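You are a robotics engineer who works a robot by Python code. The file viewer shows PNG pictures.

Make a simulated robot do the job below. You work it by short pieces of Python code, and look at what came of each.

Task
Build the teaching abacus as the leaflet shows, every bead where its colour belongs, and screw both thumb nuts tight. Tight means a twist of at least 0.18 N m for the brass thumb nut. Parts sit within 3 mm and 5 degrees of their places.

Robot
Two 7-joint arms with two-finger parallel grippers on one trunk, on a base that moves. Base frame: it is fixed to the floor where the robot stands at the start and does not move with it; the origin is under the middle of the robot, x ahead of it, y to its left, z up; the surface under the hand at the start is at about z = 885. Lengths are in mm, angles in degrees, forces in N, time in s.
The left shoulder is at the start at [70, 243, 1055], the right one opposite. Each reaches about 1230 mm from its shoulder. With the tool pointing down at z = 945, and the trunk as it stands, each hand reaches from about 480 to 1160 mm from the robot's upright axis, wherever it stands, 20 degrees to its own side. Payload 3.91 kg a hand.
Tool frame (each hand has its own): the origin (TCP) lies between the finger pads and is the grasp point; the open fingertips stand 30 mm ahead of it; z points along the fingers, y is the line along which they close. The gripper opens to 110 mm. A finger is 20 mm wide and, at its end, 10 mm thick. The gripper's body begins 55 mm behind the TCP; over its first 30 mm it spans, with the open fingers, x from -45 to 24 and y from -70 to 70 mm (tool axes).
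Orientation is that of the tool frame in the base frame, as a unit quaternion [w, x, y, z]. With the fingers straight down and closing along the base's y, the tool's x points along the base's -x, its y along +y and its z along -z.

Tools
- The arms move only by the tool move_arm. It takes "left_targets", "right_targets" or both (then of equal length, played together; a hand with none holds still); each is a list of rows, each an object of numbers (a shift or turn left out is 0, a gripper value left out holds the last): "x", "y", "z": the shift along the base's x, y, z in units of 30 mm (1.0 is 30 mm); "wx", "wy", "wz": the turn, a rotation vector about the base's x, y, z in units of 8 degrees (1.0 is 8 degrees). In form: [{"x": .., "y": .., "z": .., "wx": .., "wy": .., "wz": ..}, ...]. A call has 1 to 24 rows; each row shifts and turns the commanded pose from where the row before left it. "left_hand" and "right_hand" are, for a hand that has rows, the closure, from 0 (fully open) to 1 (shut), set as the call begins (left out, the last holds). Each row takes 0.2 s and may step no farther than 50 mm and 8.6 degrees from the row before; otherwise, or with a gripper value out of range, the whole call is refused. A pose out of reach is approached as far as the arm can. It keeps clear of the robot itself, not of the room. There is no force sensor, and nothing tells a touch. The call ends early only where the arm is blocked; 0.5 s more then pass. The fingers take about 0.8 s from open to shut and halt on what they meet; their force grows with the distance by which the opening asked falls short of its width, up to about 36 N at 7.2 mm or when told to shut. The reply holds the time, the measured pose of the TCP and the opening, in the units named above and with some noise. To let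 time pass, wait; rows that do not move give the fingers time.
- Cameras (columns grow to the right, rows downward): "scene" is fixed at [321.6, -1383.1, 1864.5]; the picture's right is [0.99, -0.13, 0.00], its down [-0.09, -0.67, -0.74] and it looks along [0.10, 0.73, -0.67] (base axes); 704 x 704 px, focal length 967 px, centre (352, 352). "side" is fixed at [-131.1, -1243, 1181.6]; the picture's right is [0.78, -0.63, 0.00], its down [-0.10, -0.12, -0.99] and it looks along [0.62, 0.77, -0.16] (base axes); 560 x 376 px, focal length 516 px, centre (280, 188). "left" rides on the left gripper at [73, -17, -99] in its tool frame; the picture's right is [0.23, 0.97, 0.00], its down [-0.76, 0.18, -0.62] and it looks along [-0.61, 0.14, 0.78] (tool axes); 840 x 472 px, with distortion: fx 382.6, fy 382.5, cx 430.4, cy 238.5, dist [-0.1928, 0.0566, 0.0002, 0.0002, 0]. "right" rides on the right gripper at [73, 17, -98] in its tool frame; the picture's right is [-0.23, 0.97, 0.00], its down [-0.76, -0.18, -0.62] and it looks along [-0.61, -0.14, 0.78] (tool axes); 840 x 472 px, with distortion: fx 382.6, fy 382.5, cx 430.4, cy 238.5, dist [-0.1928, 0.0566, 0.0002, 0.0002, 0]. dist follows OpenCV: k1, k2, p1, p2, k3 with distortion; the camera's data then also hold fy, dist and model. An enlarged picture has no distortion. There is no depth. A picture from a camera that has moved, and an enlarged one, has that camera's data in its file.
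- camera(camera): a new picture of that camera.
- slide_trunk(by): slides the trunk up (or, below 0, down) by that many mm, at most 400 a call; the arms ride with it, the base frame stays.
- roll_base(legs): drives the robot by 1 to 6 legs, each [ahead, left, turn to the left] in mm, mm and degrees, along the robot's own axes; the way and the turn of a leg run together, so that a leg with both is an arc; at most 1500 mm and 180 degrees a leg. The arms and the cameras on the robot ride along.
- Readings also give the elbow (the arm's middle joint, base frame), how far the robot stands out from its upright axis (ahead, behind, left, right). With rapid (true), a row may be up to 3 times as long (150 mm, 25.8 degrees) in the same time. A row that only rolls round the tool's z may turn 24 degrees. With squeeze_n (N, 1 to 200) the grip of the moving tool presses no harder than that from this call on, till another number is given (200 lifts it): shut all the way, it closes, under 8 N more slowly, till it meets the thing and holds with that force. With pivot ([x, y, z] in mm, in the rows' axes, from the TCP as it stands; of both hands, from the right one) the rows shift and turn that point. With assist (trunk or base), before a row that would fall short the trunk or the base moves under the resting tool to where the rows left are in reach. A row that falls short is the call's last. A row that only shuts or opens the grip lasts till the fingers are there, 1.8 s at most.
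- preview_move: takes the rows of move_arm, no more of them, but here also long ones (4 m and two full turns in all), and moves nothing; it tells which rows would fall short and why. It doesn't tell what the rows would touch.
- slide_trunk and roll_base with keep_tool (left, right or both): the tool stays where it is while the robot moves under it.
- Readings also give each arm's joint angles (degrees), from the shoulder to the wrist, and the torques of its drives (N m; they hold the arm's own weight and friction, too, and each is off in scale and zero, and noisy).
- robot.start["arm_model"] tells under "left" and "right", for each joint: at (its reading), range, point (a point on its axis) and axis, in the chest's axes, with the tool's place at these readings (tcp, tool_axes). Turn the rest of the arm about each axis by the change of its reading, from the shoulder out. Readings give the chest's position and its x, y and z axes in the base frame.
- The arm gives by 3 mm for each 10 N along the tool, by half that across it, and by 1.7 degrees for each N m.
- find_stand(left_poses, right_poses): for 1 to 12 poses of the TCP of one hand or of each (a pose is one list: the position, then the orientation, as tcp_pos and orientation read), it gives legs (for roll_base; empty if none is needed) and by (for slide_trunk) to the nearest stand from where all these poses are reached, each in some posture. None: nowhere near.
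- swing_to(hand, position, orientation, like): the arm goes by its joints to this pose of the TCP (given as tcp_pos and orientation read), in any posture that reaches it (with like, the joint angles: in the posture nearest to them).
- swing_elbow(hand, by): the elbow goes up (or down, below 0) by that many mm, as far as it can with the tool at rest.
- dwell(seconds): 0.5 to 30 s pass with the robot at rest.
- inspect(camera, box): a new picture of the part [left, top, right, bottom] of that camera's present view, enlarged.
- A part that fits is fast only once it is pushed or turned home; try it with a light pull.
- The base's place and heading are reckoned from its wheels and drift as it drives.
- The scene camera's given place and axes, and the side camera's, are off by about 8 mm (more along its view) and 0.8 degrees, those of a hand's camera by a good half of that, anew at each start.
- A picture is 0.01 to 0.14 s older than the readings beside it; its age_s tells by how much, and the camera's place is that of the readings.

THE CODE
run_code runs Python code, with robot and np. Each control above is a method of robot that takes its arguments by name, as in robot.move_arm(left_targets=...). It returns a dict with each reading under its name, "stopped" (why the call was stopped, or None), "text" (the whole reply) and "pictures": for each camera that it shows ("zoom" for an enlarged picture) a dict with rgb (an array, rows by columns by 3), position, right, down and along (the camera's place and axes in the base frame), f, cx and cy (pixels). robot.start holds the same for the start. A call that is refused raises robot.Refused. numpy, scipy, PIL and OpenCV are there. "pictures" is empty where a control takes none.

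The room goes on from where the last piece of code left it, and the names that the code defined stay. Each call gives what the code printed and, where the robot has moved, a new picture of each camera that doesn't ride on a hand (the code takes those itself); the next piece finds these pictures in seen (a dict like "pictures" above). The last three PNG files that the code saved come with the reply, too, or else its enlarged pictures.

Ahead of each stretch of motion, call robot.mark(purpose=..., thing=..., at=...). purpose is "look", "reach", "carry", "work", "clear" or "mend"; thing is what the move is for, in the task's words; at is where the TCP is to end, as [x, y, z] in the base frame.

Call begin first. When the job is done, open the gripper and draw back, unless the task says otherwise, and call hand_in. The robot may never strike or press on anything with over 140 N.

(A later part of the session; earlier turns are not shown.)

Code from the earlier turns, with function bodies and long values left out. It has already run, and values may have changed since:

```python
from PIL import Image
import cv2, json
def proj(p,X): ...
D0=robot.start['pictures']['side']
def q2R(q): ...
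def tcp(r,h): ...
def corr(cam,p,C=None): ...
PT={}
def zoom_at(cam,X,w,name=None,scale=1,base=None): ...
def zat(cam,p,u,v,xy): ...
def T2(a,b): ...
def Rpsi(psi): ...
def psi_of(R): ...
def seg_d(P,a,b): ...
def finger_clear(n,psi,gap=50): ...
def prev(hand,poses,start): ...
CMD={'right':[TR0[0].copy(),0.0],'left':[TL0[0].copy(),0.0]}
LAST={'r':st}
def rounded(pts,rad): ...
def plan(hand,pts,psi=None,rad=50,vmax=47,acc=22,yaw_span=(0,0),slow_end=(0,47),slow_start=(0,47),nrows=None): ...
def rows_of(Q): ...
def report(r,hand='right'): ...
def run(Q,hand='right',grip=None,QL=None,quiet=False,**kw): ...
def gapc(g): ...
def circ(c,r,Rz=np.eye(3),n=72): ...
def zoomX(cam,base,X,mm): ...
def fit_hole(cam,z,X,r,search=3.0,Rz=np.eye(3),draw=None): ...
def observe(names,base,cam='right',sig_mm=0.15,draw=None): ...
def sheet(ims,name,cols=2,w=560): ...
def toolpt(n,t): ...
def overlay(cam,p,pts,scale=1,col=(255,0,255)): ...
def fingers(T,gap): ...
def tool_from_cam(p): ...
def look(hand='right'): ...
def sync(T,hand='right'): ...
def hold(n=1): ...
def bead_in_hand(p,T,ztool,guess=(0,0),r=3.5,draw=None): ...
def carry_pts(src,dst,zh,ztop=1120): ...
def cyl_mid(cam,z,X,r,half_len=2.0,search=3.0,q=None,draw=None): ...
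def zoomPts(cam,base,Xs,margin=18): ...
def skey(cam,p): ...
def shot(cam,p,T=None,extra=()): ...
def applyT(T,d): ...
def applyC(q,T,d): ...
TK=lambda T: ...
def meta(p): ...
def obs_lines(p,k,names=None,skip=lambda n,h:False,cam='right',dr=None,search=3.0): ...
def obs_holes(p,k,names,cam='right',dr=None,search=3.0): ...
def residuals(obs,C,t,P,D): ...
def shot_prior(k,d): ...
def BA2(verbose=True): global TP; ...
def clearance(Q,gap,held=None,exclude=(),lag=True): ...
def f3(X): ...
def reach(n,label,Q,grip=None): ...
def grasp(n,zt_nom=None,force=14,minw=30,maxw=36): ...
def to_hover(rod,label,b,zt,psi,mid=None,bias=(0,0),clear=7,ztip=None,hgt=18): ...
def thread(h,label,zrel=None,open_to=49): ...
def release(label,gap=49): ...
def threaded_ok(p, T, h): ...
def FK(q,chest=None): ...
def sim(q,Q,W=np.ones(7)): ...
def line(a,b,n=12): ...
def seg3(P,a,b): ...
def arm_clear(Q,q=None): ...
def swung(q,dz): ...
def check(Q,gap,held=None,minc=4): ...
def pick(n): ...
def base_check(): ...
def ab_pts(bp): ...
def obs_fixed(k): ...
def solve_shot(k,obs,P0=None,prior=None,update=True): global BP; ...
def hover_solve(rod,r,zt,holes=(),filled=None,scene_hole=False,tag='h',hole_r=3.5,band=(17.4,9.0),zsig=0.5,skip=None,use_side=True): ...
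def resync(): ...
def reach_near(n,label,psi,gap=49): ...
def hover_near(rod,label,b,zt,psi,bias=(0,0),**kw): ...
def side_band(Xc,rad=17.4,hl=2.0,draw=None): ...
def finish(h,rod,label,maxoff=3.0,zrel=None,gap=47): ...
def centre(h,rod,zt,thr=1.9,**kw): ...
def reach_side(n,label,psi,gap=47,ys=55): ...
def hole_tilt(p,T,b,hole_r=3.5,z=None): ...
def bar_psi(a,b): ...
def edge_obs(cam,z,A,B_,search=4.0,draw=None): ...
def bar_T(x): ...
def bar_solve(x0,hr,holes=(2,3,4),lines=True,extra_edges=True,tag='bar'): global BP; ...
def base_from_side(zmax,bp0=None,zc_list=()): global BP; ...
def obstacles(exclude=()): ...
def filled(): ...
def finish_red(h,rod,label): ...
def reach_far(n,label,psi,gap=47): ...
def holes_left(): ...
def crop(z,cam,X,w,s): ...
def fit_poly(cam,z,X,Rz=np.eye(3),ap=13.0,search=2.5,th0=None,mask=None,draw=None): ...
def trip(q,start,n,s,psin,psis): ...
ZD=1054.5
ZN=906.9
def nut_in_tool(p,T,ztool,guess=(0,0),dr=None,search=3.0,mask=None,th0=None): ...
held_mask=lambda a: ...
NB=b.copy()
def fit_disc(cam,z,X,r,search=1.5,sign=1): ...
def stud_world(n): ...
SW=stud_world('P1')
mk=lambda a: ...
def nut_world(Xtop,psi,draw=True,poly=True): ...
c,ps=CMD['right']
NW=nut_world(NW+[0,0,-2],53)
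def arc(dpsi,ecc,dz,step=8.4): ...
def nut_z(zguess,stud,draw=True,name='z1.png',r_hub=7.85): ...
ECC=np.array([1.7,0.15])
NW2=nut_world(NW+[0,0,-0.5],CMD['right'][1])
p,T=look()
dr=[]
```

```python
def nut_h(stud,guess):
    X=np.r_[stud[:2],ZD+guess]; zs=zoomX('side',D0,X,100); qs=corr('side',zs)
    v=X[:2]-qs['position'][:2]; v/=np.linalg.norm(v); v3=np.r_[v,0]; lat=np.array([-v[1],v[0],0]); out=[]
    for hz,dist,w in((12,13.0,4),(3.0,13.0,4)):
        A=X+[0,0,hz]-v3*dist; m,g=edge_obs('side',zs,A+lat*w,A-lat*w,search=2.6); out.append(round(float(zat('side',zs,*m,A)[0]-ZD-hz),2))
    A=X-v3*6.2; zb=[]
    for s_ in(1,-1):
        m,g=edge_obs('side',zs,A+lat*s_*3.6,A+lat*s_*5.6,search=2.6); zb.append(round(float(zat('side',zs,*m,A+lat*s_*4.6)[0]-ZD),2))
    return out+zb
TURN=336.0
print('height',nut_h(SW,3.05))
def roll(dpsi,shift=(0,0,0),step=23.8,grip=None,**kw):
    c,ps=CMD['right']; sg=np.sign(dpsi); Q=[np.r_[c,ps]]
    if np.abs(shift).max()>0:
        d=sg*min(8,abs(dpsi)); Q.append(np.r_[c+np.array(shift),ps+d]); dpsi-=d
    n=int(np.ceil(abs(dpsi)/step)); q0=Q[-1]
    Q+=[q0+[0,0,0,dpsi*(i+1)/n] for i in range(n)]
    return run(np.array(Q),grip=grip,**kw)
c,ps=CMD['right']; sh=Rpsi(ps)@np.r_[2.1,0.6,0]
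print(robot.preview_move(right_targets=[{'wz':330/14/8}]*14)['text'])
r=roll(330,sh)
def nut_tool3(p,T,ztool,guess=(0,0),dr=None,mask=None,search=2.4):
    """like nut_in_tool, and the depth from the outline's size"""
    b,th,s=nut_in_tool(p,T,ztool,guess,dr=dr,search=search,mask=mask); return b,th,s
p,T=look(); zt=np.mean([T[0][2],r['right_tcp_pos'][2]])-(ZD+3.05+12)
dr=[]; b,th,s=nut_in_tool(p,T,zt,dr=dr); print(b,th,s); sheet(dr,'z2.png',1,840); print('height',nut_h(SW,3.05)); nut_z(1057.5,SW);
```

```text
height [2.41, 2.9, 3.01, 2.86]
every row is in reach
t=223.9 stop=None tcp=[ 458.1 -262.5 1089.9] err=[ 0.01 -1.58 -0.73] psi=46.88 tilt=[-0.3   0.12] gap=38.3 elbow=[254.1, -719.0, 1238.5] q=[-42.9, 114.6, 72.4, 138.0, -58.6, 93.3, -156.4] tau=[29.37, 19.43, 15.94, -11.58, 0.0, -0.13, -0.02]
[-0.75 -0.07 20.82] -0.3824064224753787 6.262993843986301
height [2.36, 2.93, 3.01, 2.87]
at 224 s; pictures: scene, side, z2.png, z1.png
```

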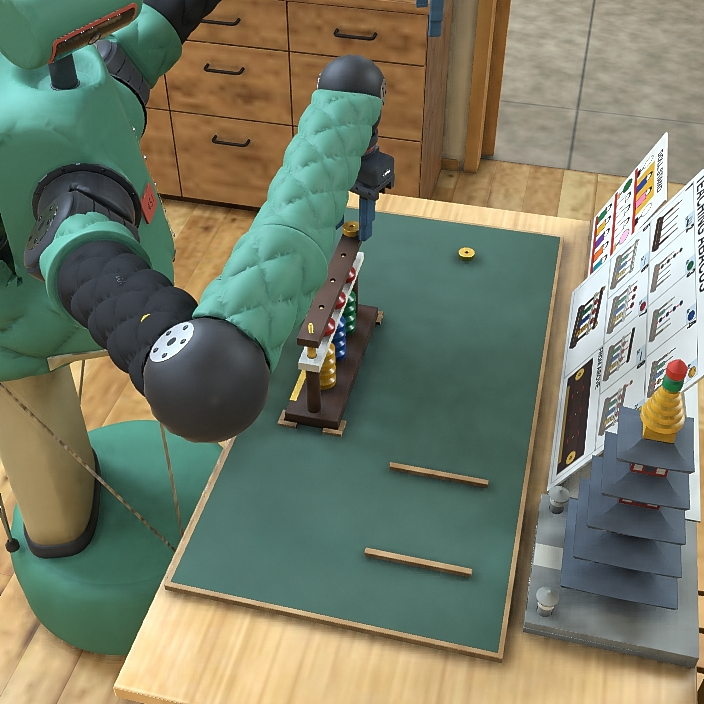

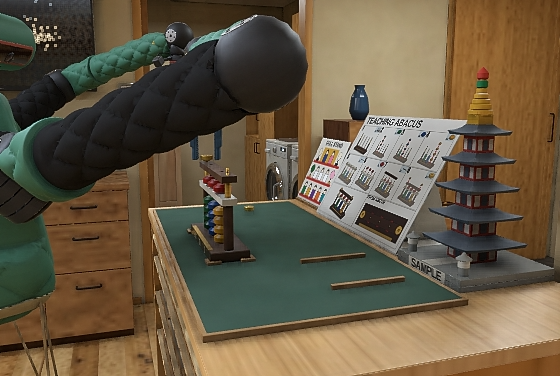

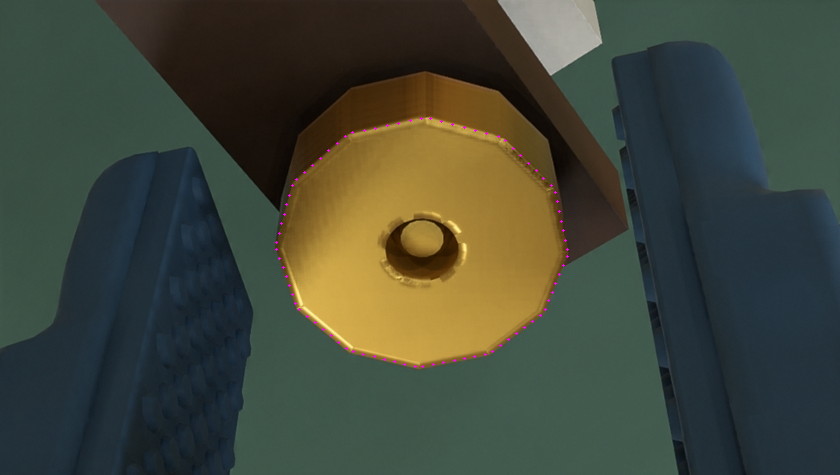

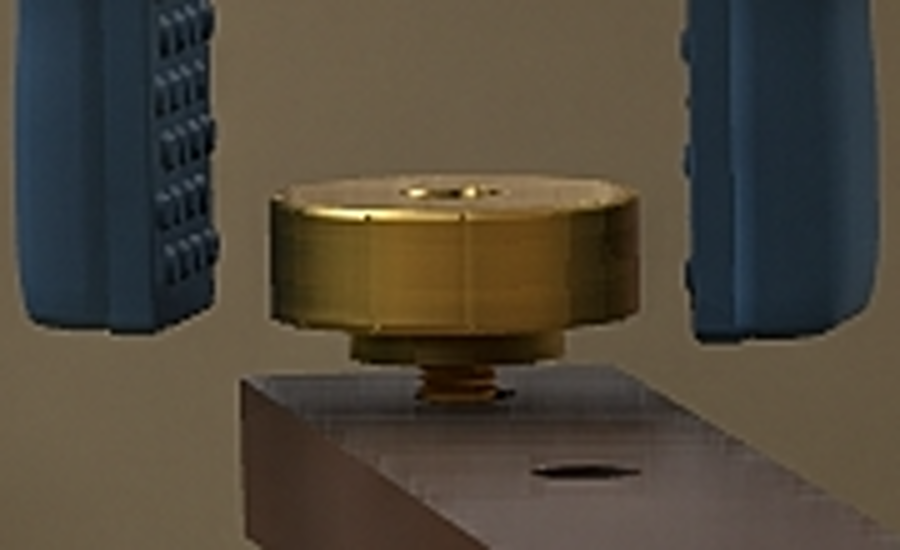

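```python
def close_on(dz=0,shift=(0,0),dpsi=0,force=16):
    c,ps=CMD['right']; Q=np.array([np.r_[c,ps],np.r_[c+[shift[0],shift[1],dz],ps+dpsi]])
    if np.abs(Q[1]-Q[0]).max()>0: Q=np.vstack([Q]+[Q[-1:]]*4)
    return run(Q,grip=1.0,squeeze_n=force,quiet=True)
def state(tag,zt,stud,hg):
    r=LAST['r']; p,T=look(); b,th,s=nut_in_tool(p,T,zt,search=1.8,mask=mk if r['right_finger_gap']<30 else None)
    print(tag,'turn',TURN,'gap',r['right_finger_gap'],'nut in tool',b,round(th,1),'height',nut_h(stud,hg),'tau567',r['right_joint torques'][4:],'j7',r['right_joint angles'][6]); return b,th
for k in range(2):
    r=close_on(dz=0); print('closed',r['right_finger_gap'],r['right_joint torques'][4:])
    r=roll(-330,(0,0,-1.1),quiet=True); TURN+=330; hg=3.9-TURN/360
    state('end',20.5,SW,hg)
    r=run(hold(1),grip=gapc(36),quiet=True); state('open',20.8,SW,hg)
    r=roll(330,(0,0,-0.1),quiet=True); b,th=state('back',20.5,SW,hg)
nut_z(ZD+hg,SW);
```

```text
closed 25.5 [-0.05, -0.24, -0.15]
end turn 666.0 gap 24.9 nut in tool [-0.1  0.1 20.5] 6.8 height [1.51, 2.13, 2.14, 2.11] tau567 [0.15, 0.09, -0.08] j7 152.7
open turn 666.0 gap 35.4 nut in tool [-0.07 -0.   20.8 ] 5.8 height [2.54, 2.03, 2.08, 2.01] tau567 [0.0, 0.03, -0.14] j7 152.4
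back turn 666.0 gap 35.4 nut in tool [-0.48 -0.05 20.5 ] 5.7 height [1.41, 2.12, 2.01, 2.02] tau567 [0.2, 0.05, -0.1] j7 -156.2
closed 26.3 [0.21, -0.54, -0.18]
end turn 996.0 gap 24.4 nut in tool [-0.92 -0.04 20.5 ] -11.8 height [0.71, 1.4, 1.21, 1.16] tau567 [0.19, -1.1, -0.06] j7 153.6
open turn 996.0 gap 35.7 nut in tool [ 0.43  0.42 20.8 ] -7.6 height [0.57, 1.13, 1.18, 1.07] tau567 [0.01, 0.04, -0.13] j7 153.1
back turn 996.0 gap 35.7 nut in tool [-1.13  0.24 20.5 ] -8.2 height [0.49, 1.65, 0.49, 0.58] tau567 [-0.04, -0.09, -0.12] j7 -156.5
at 243 s; pictures: scene, side, z1.png
```

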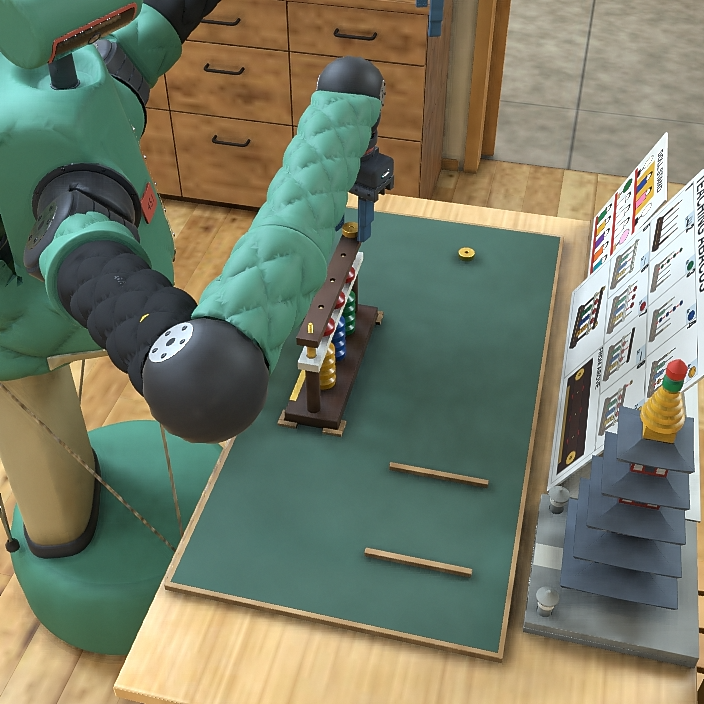

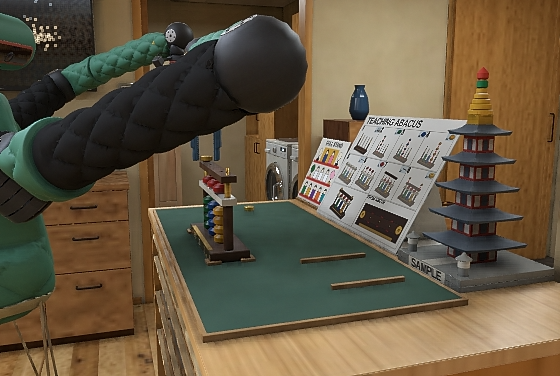

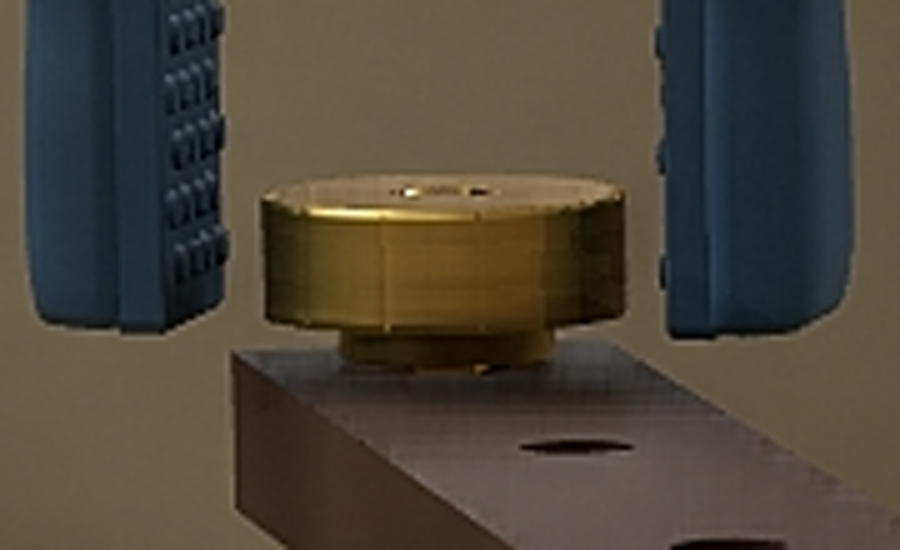

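```python
c,ps=CMD['right']; d=Rpsi(ps)@np.array([-0.5,0.1,0])
r=run(np.array([np.r_[c,ps],np.r_[c+d,ps-7],np.r_[c+d,ps-14]]+[np.r_[c+d,ps-14]]*3),grip=1.0,squeeze_n=16,quiet=True)
print('closed',r['right_finger_gap'],r['right_joint torques'][4:])
r=roll(-316,(0,0,-1.0),quiet=True); TURN+=316; hg=3.9-TURN/360
state('end',20.5,SW,hg)
r=run(hold(1),grip=gapc(36),quiet=True); state('open',20.8,SW,hg)
nut_z(ZD+hg,SW);
p,T=look(); dr=[]; nut_in_tool(p,T,20.8,dr=dr); sheet(dr,'z2.png',1,840)
```

```text
closed 24.7 [-0.25, -0.55, -0.18]
end turn 1312.0 gap 24.7 nut in tool [-1.07  0.06 20.5 ] 6.3 height [-0.33, 0.35, -0.35, -0.39] tau567 [0.17, -1.31, -0.09] j7 154.1
open turn 1312.0 gap 35.7 nut in tool [-0.11  0.29 20.8 ] 7.0 height [-0.33, 0.28, -0.27, -0.33] tau567 [0.12, 0.1, -0.18] j7 153.8
at 249 s; pictures: scene, side, z1.png, z2.png
```

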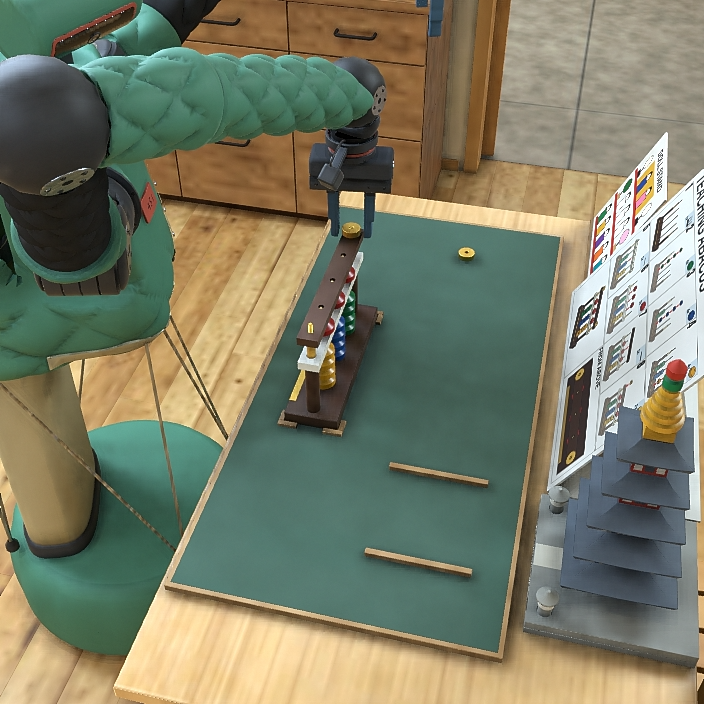

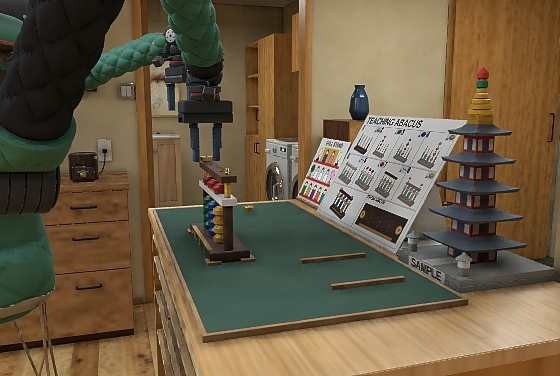

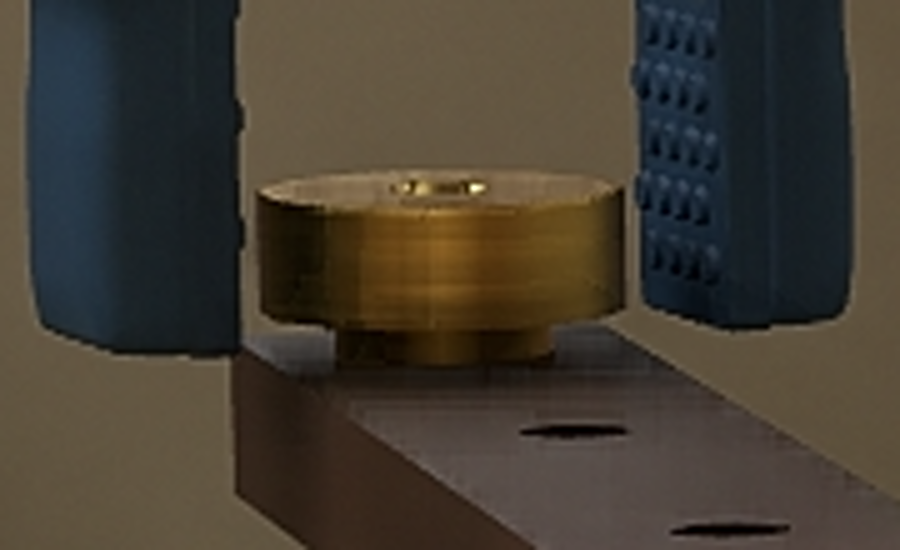

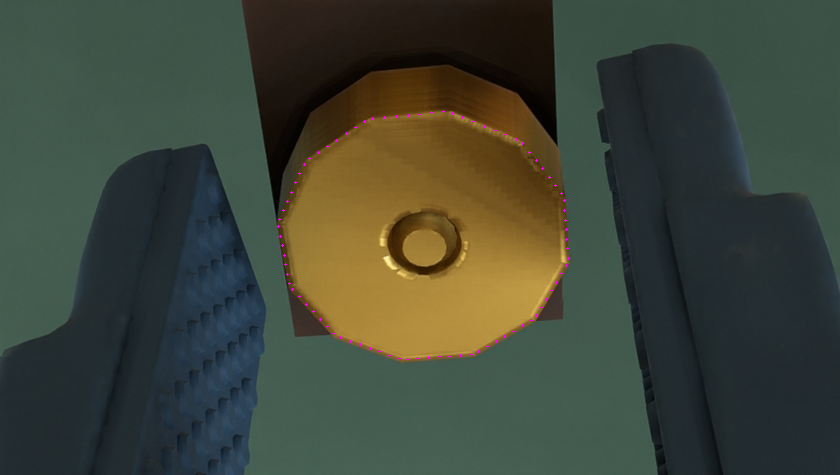

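```python
r=roll(180,quiet=True); b,th=state('back',20.5,SW,0.28)
r=close_on(force=20); print('closed',r['right_finger_gap'],r['right_joint torques'][4:])
def tstep(d):
    global TURN
    r=roll(-d,quiet=True,step=15); TURN+=d
    p,T=look(); b,th,s=nut_in_tool(p,T,20.3,search=1.5,mask=mk)
    print('turn',TURN,'tau',r['right_joint torques'][4:],'gap',r['right_finger_gap'],'psi err',round((psi_of(tcp(r,'right')[1])-CMD['right'][1]+180)%360-180,2),'nut',b,round(th,1),'j7',r['right_joint angles'][6]); return r['right_joint torques'][6]
for d in(60,25,20,15,15,15,15):
    if tstep(d)>0.04: break
```

```text
back turn 1312.0 gap 35.7 nut in tool [ 0.96 -0.99 20.5 ] 7.5 height [-0.36, 0.32, -0.22, -0.32] tau567 [0.09, -0.13, -0.17] j7 -10.6
closed 24.7 [-0.12, 0.69, -0.17]
turn 1372.0 tau [-0.68, 0.18, -0.14] gap 24.7 psi err -0.09 nut [ 0.98  0.16 20.3 ] 11.8 j7 46.8
turn 1397.0 tau [-0.22, 0.06, 0.0] gap 24.7 psi err 0.2 nut [ 0.92  0.11 20.3 ] 11.8 j7 69.9
turn 1417.0 tau [0.35, -0.05, -0.34] gap 24.7 psi err 0.34 nut [ 0.87  0.09 20.3 ] 11.8 j7 88.4
turn 1432.0 tau [-0.15, 0.38, -0.04] gap 24.7 psi err -0.07 nut [ 0.96  0.21 20.3 ] 11.8 j7 102.3
turn 1447.0 tau [0.27, 0.29, -0.13] gap 24.7 psi err -0.05 nut [ 0.84  0.06 20.3 ] 11.8 j7 115.7
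turn 1462.0 tau [0.57, 0.59, 0.05] gap 24.7 psi err 0.41 nut [ 0.81  0.09 20.3 ] 11.8 j7 128.7
at 256 s; pictures: scene, side, 842_zoom.png, 845_zoom.png, 848_zoom.png
```

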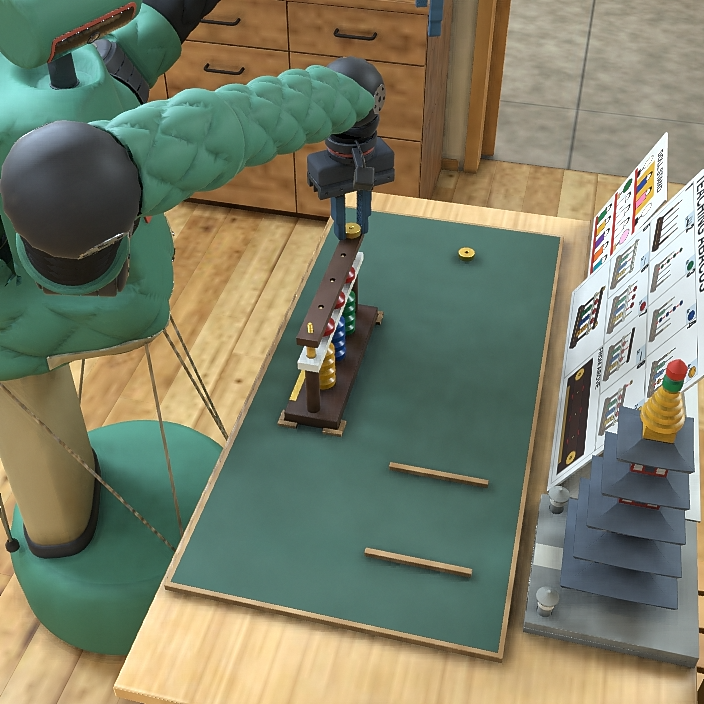

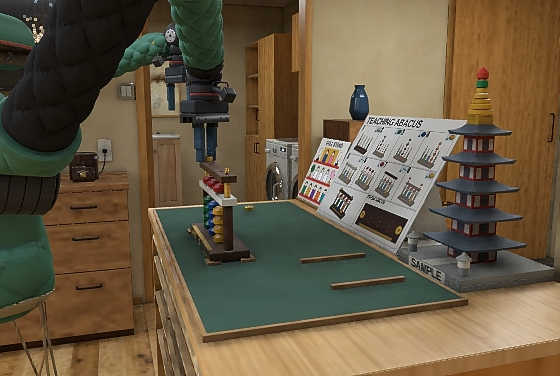

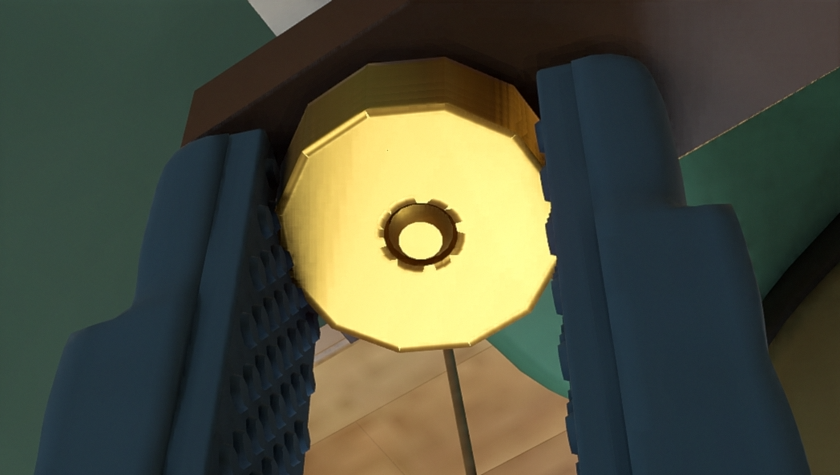

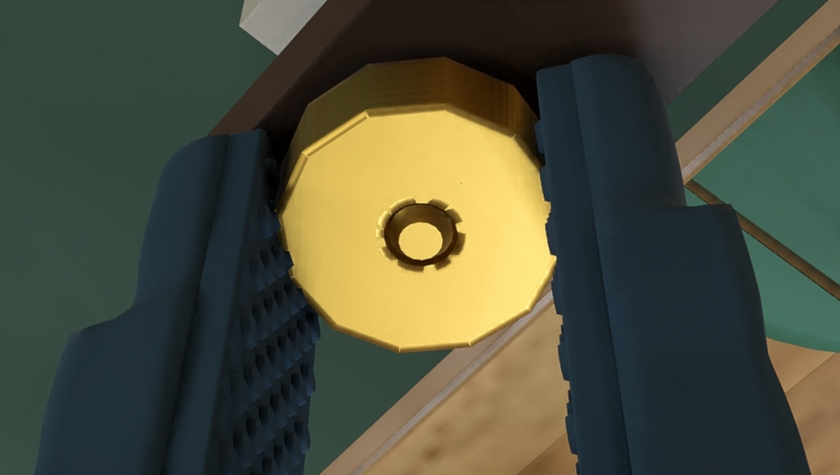

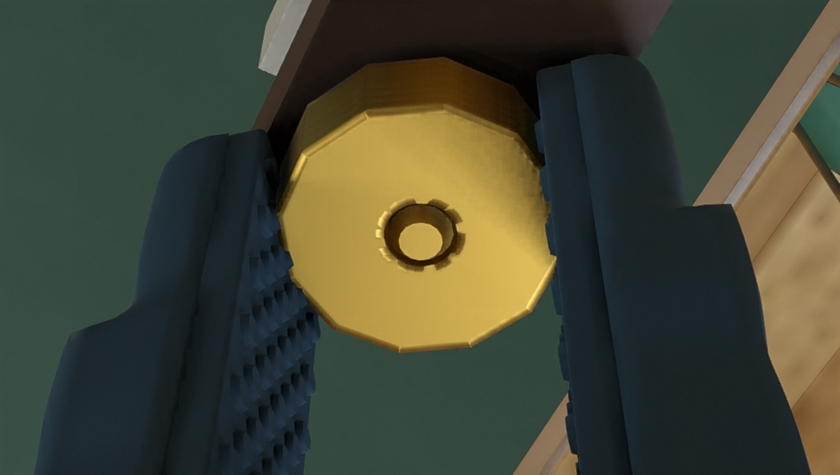

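```python
def tq(n=3):
    v=[]
    for i in range(n):
        r=robot.dwell(seconds=0.5); LAST['r']=r; v.append(r['right_joint torques'][6])
    print('tau7',v,'mean',round(float(np.mean(v)),3),'gap',r['right_finger_gap']); return float(np.mean(v))
tq(3); print(nut_h(SW,0.0)); nut_z(ZD,SW);
```

```text
tau7 [0.04, -0.03, -0.05] mean -0.013 gap 24.7
[0.72, 0.06, -0.57, -0.2]
at 258 s; pictures: scene, side, z1.png
```

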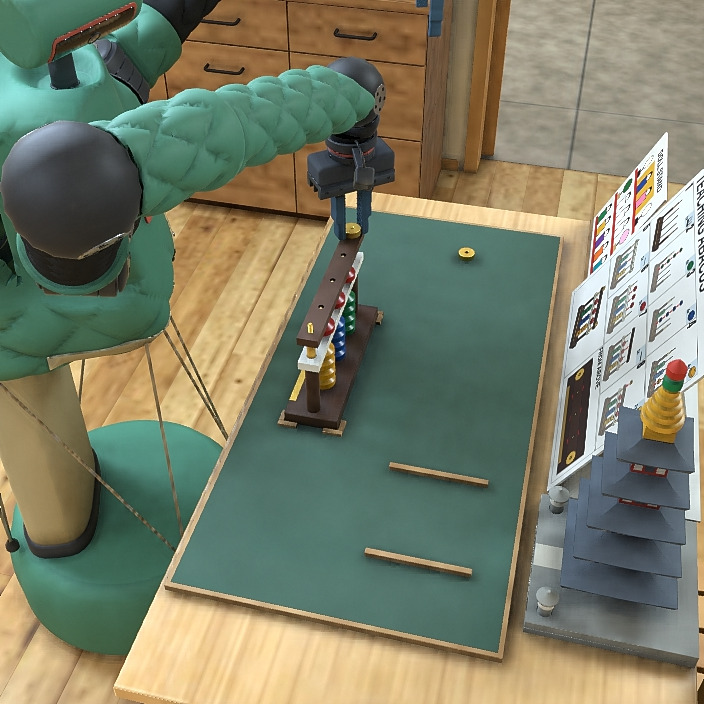

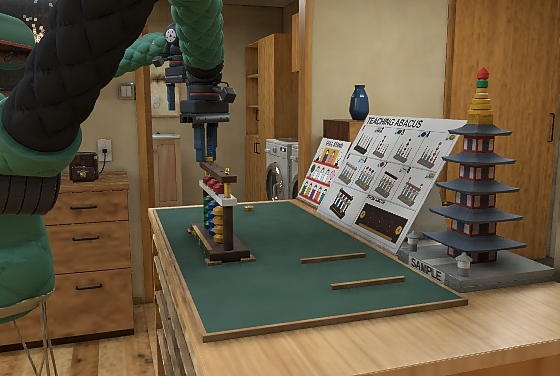

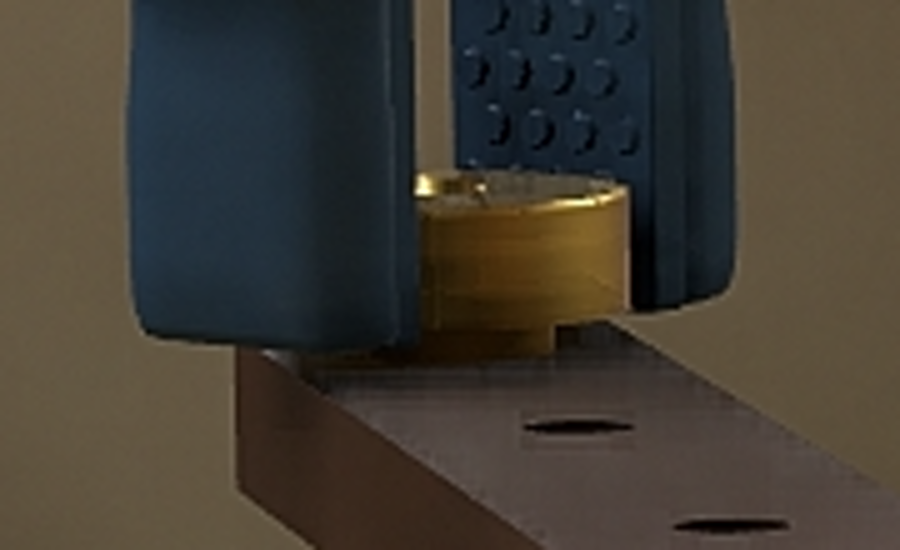

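```python
for d in(15,15,12):
    t1=tstep(d)
    if t1>0.2: break
tq(2)
```

```text
turn 1477.0 tau [-0.19, 0.31, 0.13] gap 24.9 psi err 0.43 nut [ 1.14  0.09 20.3 ] 3.7 j7 141.7
turn 1492.0 tau [0.36, 0.11, 0.11] gap 25.7 psi err 0.09 nut [ 0.68  0.09 20.3 ] -12.0 j7 154.5
turn 1504.0 tau [0.15, -0.06, 0.0] gap 25.8 psi err -0.01 nut [ 0.75  0.08 20.3 ] 6.3 j7 164.5
tau7 [-0.09, -0.07] mean -0.08 gap 25.8
at 262 s; pictures: scene, side, 858_zoom.png, 861_zoom.png, 864_zoom.png
```

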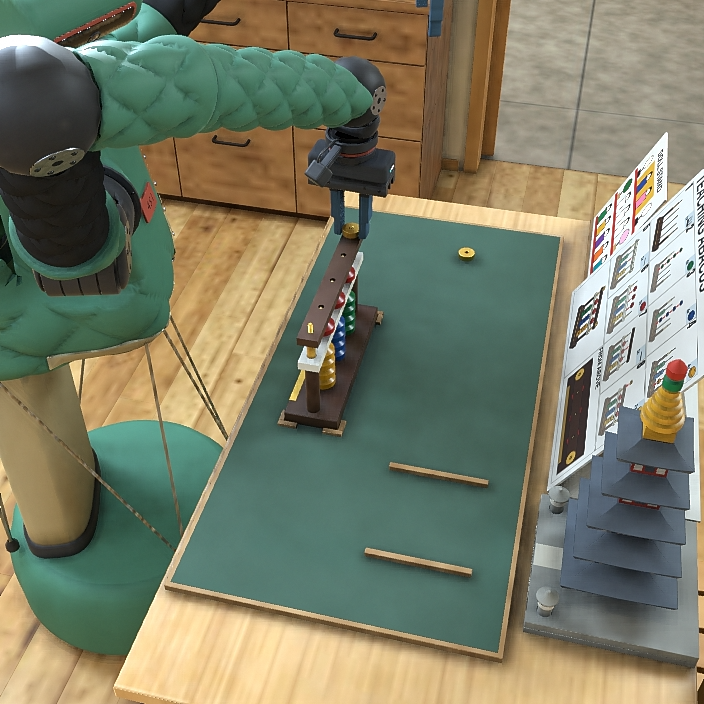

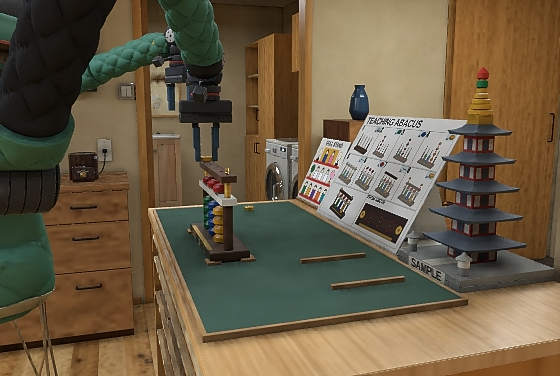

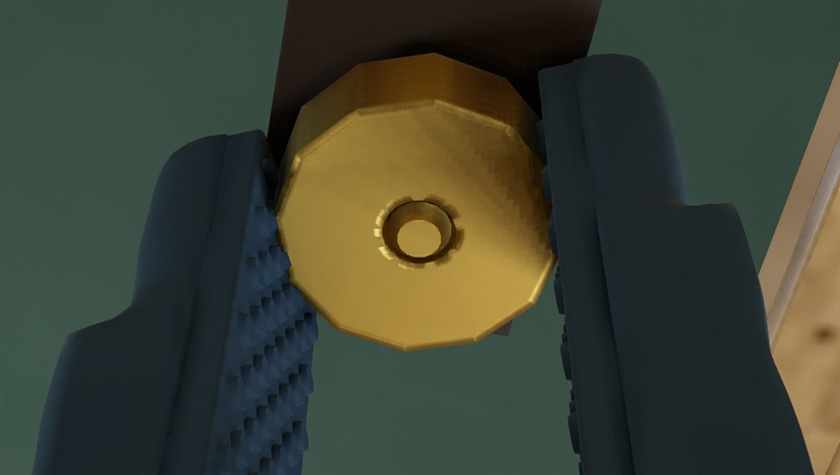

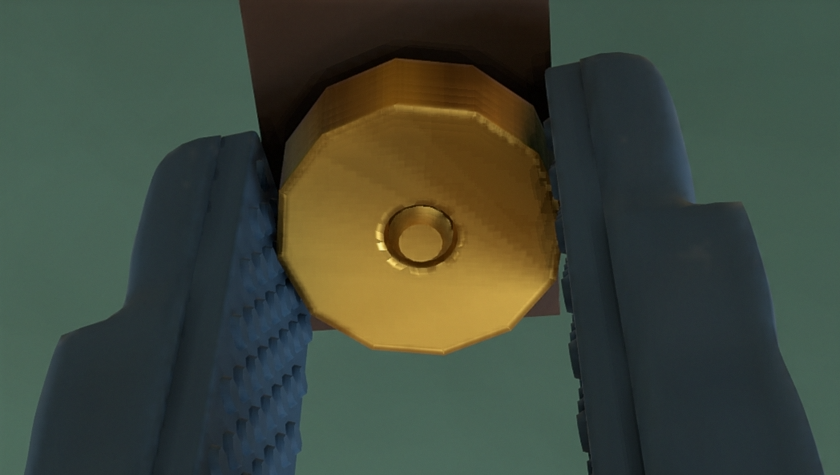

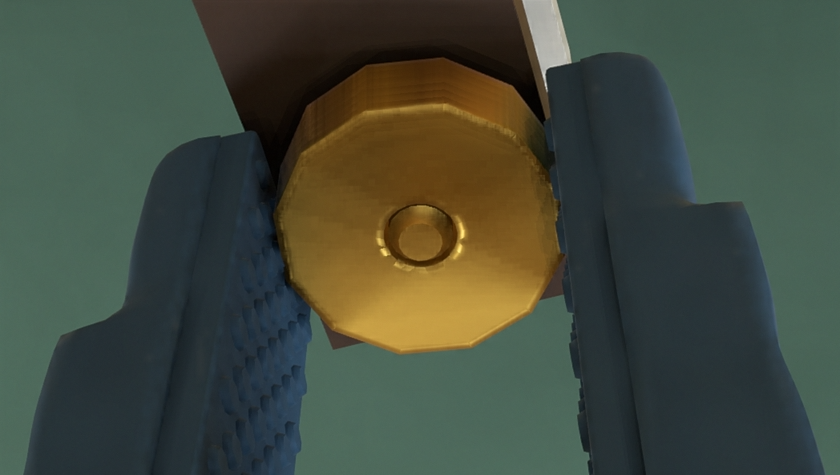

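```python
r=run(hold(1),grip=gapc(36),quiet=True); base_tau=[r['right_joint torques'][6]]
r=roll(38,quiet=True); base_tau.append(r['right_joint torques'][6]); b,th=state('back',20.3,SW,0.0)
r=close_on(force=200); print('closed',r['right_finger_gap'],r['right_joint torques'][4:],'free',base_tau)
p,T=look(); print(nut_in_tool(p,T,20.3,search=1.5,mask=mk))
for d in(7,5):
    t1=tstep(d)
    if t1>0.26: break
tq(2)
```

```text
back turn 1504.0 gap 36.0 nut in tool [-0.41  1.61 20.3 ] 14.5 height [-0.34, 0.08, -0.39, -0.18] tau567 [-0.02, 0.11, -0.06] j7 132.3
closed 24.9 [-0.34, -0.64, -0.11] free [-0.04, -0.06]
(array([-0.62,  0.07, 20.3 ]), np.float64(13.395476312974097), np.float64(5.860532791103047))
turn 1511.0 tau [0.06, -0.75, -0.06] gap 24.3 psi err 0.49 nut [-0.79  0.02 20.3 ] 11.8 j7 138.3
turn 1516.0 tau [0.45, -0.91, 0.47] gap 24.2 psi err 1.11 nut [-0.5   0.12 20.3 ] 11.8 j7 142.0
tau7 [0.28, 0.26] mean 0.27 gap 24.2
at 267 s; pictures: scene, side, 875_zoom.png, 878_zoom.png, 881_zoom.png
```

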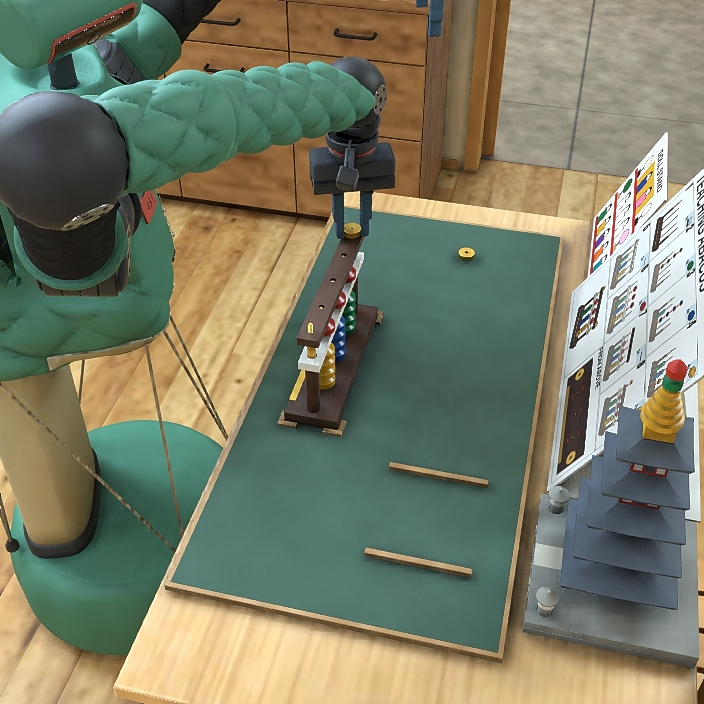

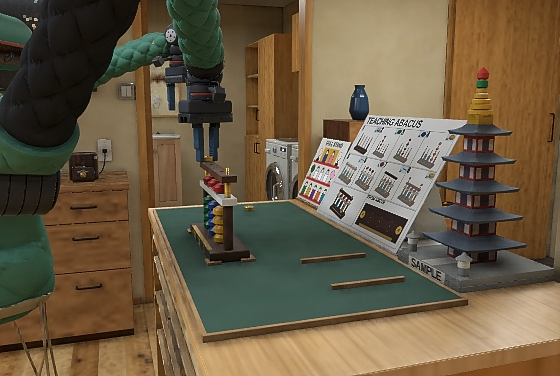

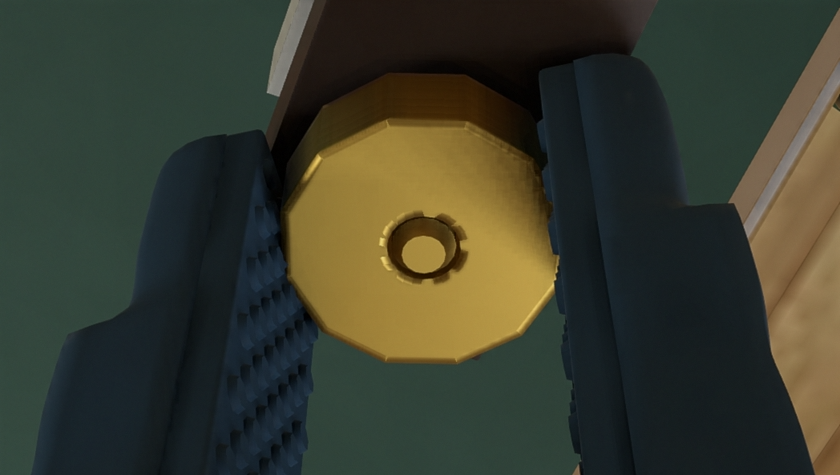

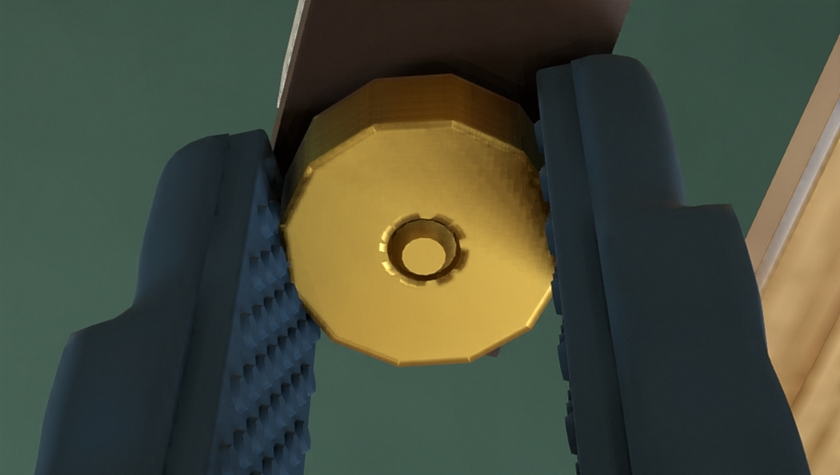

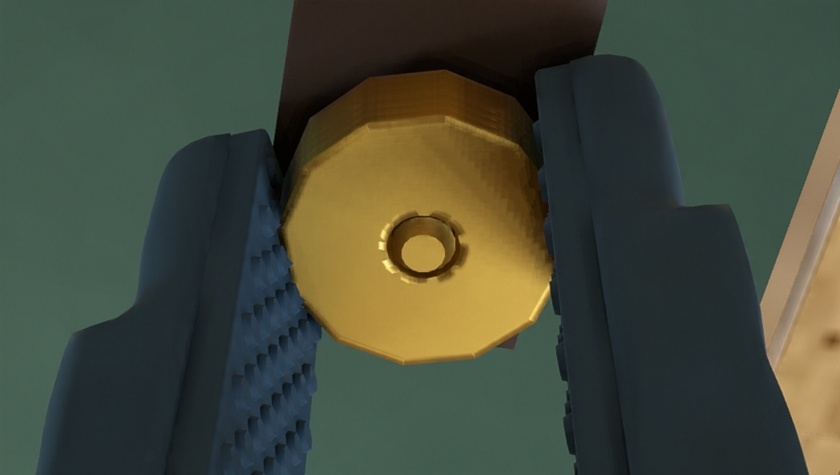

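```python
r=release('first thumb nut',40); print('free tau',r['right_joint torques'][4:]); resync()
print(CMD['right'],nut_h(SW,0.0))
_ob2=obstacles; NUTS=['P1']
def obstacles(exclude=()):
    return np.vstack([_ob2(exclude),np.array([(*(PT[n][:2]+9*np.array([np.cos(a),np.sin(a)])),ZD+7.5,4.5) for n in NUTS for a in np.arange(0,6.28,0.4)])])
g=PT['n1']; c=CMD['right'][0]
Q=plan('right',[(c[0],c[1],1122),(g[0]-45,g[1]-30,1085),(g[0],g[1],1000),(g[0],g[1],950)],-131.75,rad=[16,70,35],slow_end=(10,14),yaw_span=(5,15)); check(Q,40,minc=1.5)
a=arm_clear(Q); print(a)
end=np.r_[PT['P2'][:2],1112,18]
for mid in((520,-300,1120,-50),(470,-400,1120,-20)):
    b_=arm_clear(np.vstack([line(np.r_[g[:2],928,-131.75],np.r_[g[:2],1040,-110],3),line(np.r_[g[:2],1040,-110],mid,8)]),a[-1]); print(mid,b_)
    for dz in(0,120,200):
        q1=swung(b_[-1],dz) if dz else b_[-1]; print('  ',dz,np.round(q1),arm_clear(line(mid,end,8),q1)[-2:])
```

```text
free tau [0.12, -0.03, -0.09]
[array([ 458.72, -260.55, 1087.23]), -269.0] [-0.64, -0.03, -0.33, -0.23]
rows 19 hand (5.1, 'tip1', [459.0, -261.0, 1087.0, -269.0]) arm ((97, 'upper', [666.0, -131.0, 950.0]), 'elbow min z', 1308)
((97, 'upper', [666.0, -131.0, 950.0]), 'elbow min z', 1308, 'end', [439.0, -544.0, 1308.0], [-53.0, 142.0, 55.0, 116.0, -68.0, 69.0, 17.0])
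(520, -300, 1120, -50) ((90, 'upper', [666.0, -131.0, 928.0]), 'elbow min z', 1238, 'end', [251.0, -716.0, 1238.0], [-42.0, 114.0, 69.0, 128.0, -61.0, 96.0, -69.0])
   0 [-42. 114.  69. 128. -61.  96. -69.] ([60.0, -780.0, 1085.0], [84.0, 94.0, -47.0, 136.0, -61.0, 114.0, -149.0])
   120 [-16. 124.  37. 128. -54.  82. -78.] ([56.0, -779.0, 1090.0], [77.0, 95.0, -41.0, 136.0, -61.0, 113.0, -150.0])
   200 [ -7. 134.  23. 128. -47.  72. -86.] ([26.0, -773.0, 1133.0], [54.0, 100.0, -20.0, 136.0, -60.0, 108.0, -153.0])
(470, -400, 1120, -20) ((90, 'upper', [666.0, -131.0, 928.0]), 'elbow min z', 1152, 'end', [164.0, -763.0, 1152.0], [-40.0, 100.0, 71.0, 131.0, -63.0, 106.0, -106.0])
   0 [ -40.  100.   71.  131.  -63.  106. -106.] ([81.0, -780.0, 1058.0], [-37.0, 87.0, 75.0, 136.0, -61.0, 117.0, -147.0])
   120 [   2.  111.   22.  131.  -58.   92. -114.] ([14.0, -769.0, 1153.0], [49.0, 102.0, -17.0, 136.0, -60.0, 105.0, -154.0])
   200 [   9.  122.   10.  131.  -54.   82. -121.] ([-14.0, -754.0, 1201.0], [43.0, 108.0, -14.0, 136.0, -59.0, 99.0, -158.0])
at 268 s; pictures: scene, side, 887_zoom.png
```

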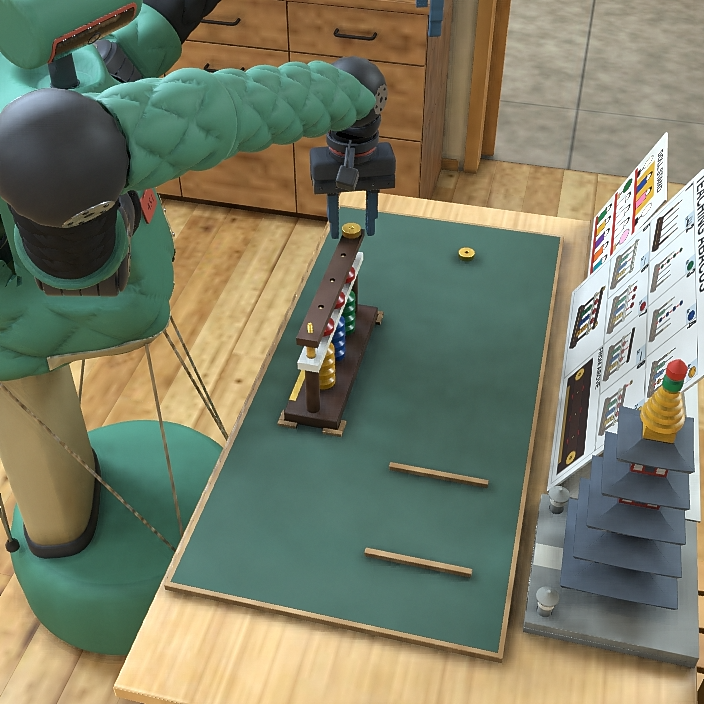

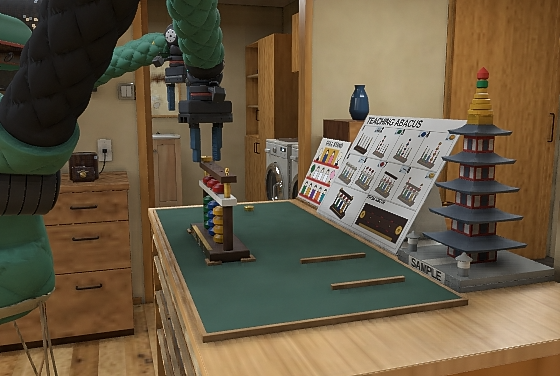

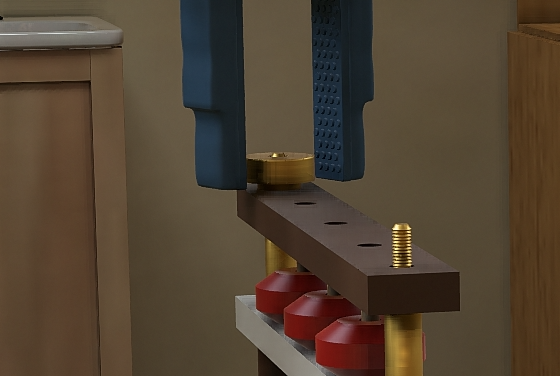

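```python
robot.mark(purpose='reach',thing='second thumb nut',at=f3([g[0],g[1],927.5]))
r=run(Q)
p,T=look(); dr=[]; zt=np.mean([T[0][2],r['right_tcp_pos'][2],950])-ZN
b,th,s=nut_in_tool(p,T,zt,dr=dr); print(b,th,s); sheet(dr,'z1.png',1,840)
print('first nut',nut_h(SW,0.0))
qn=r['right_joint angles']; e=lambda ps,z=1088:np.r_[PT['P2'][:2],z,ps]
for psa in(-100,-70):
    a=arm_clear(np.vstack([line(np.r_[g[:2],928,-131.75],np.r_[g[:2],1040,-125],3),line(np.r_[g[:2],1040,-125],e(psa,1125),10),line(e(psa,1125),e(psa,1108),2)]),qn); print(psa,a)
    for dz in(100,160,220):
        q1=swung(a[-1],dz); a1=arm_clear(line(e(psa),e(-330),14),q1); a2=arm_clear(line(e(-330),e(-15),18),a1[-1]); print('  ',dz,np.round(q1),FK(q1)[2][3].round(),'|',a1[-2:],'|',a2[-2:])
```

```text
t=271.7 stop=None tcp=[ 665.9 -131.6  949.9] err=[-0.3  -0.63 -0.1 ] psi=-131.59 tilt=[0.21 0.09] gap=40.1 elbow=[439.0, -558.1, 1302.2] q=[-53.6, 141.4, 56.5, 117.8, -69.0, 70.0, 18.8] tau=[53.54, 8.35, 20.98, -9.23, 0.15, -0.04, -0.05]
[ 1.6   0.25 42.46] -0.3304368959018422 7.228718764590498
first nut [-0.64, -0.05, -0.32, -0.56]
-100 ((84, 'upper', [666.0, -131.0, 928.0]), 'elbow min z', 1097, 'end', [23.0, -771.0, 1132.0], [57.0, 100.0, -24.0, 137.0, -61.0, 107.0, -35.0])
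   100 [ 41. 113. -15. 137. -58.  95. -42.] [ -32. -739. 1232.] | ([-71.0, -551.0, 1475.0], [23.0, 146.0, -21.0, 138.0, -44.0, 64.0, 164.0]) | ([22.0, -773.0, 1117.0], [64.0, 99.0, -33.0, 138.0, -63.0, 107.0, -120.0])
   160 [ 37. 120. -15. 137. -56.  88. -47.] [ -57. -708. 1292.] | ([-71.0, -548.0, 1477.0], [23.0, 146.0, -21.0, 138.0, -44.0, 63.0, 164.0]) | ([22.0, -773.0, 1117.0], [64.0, 100.0, -33.0, 138.0, -63.0, 107.0, -120.0])
   220 [ 33. 128. -16. 137. -53.  81. -52.] [ -74. -667. 1353.] | ([-71.0, -549.0, 1476.0], [23.0, 146.0, -21.0, 138.0, -44.0, 64.0, 164.0]) | ([22.0, -773.0, 1117.0], [64.0, 99.0, -33.0, 138.0, -63.0, 107.0, -120.0])
-70 ((84, 'upper', [666.0, -131.0, 928.0]), 'elbow min z', 1095, 'end', [23.0, -771.0, 1131.0], [57.0, 100.0, -24.0, 137.0, -61.0, 107.0, -65.0])
   100 [ 41. 113. -15. 137. -58.  95. -72.] [ -32. -739. 1232.] | ([-72.0, -555.0, 1472.0], [24.0, 145.0, -21.0, 138.0, -44.0, 64.0, 165.0]) | ([22.0, -773.0, 1117.0], [65.0, 99.0, -34.0, 138.0, -63.0, 107.0, -120.0])
   160 [ 37. 120. -15. 137. -56.  88. -77.] [ -57. -708. 1292.] | ([-72.0, -561.0, 1466.0], [24.0, 144.0, -21.0, 138.0, -45.0, 65.0, 165.0]) | ([23.0, -773.0, 1116.0], [65.0, 99.0, -34.0, 138.0, -63.0, 107.0, -120.0])
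   220 [ 33. 128. -16. 137. -53.  81. -82.] [ -74. -667. 1353.] | ([-71.0, -551.0, 1474.0], [23.0, 146.0, -21.0, 138.0, -44.0, 64.0, 164.0]) | ([22.0, -773.0, 1117.0], [64.0, 99.0, -33.0, 138.0, -63.0, 107.0, -120.0])
at 272 s; pictures: scene, side, z1.png
```

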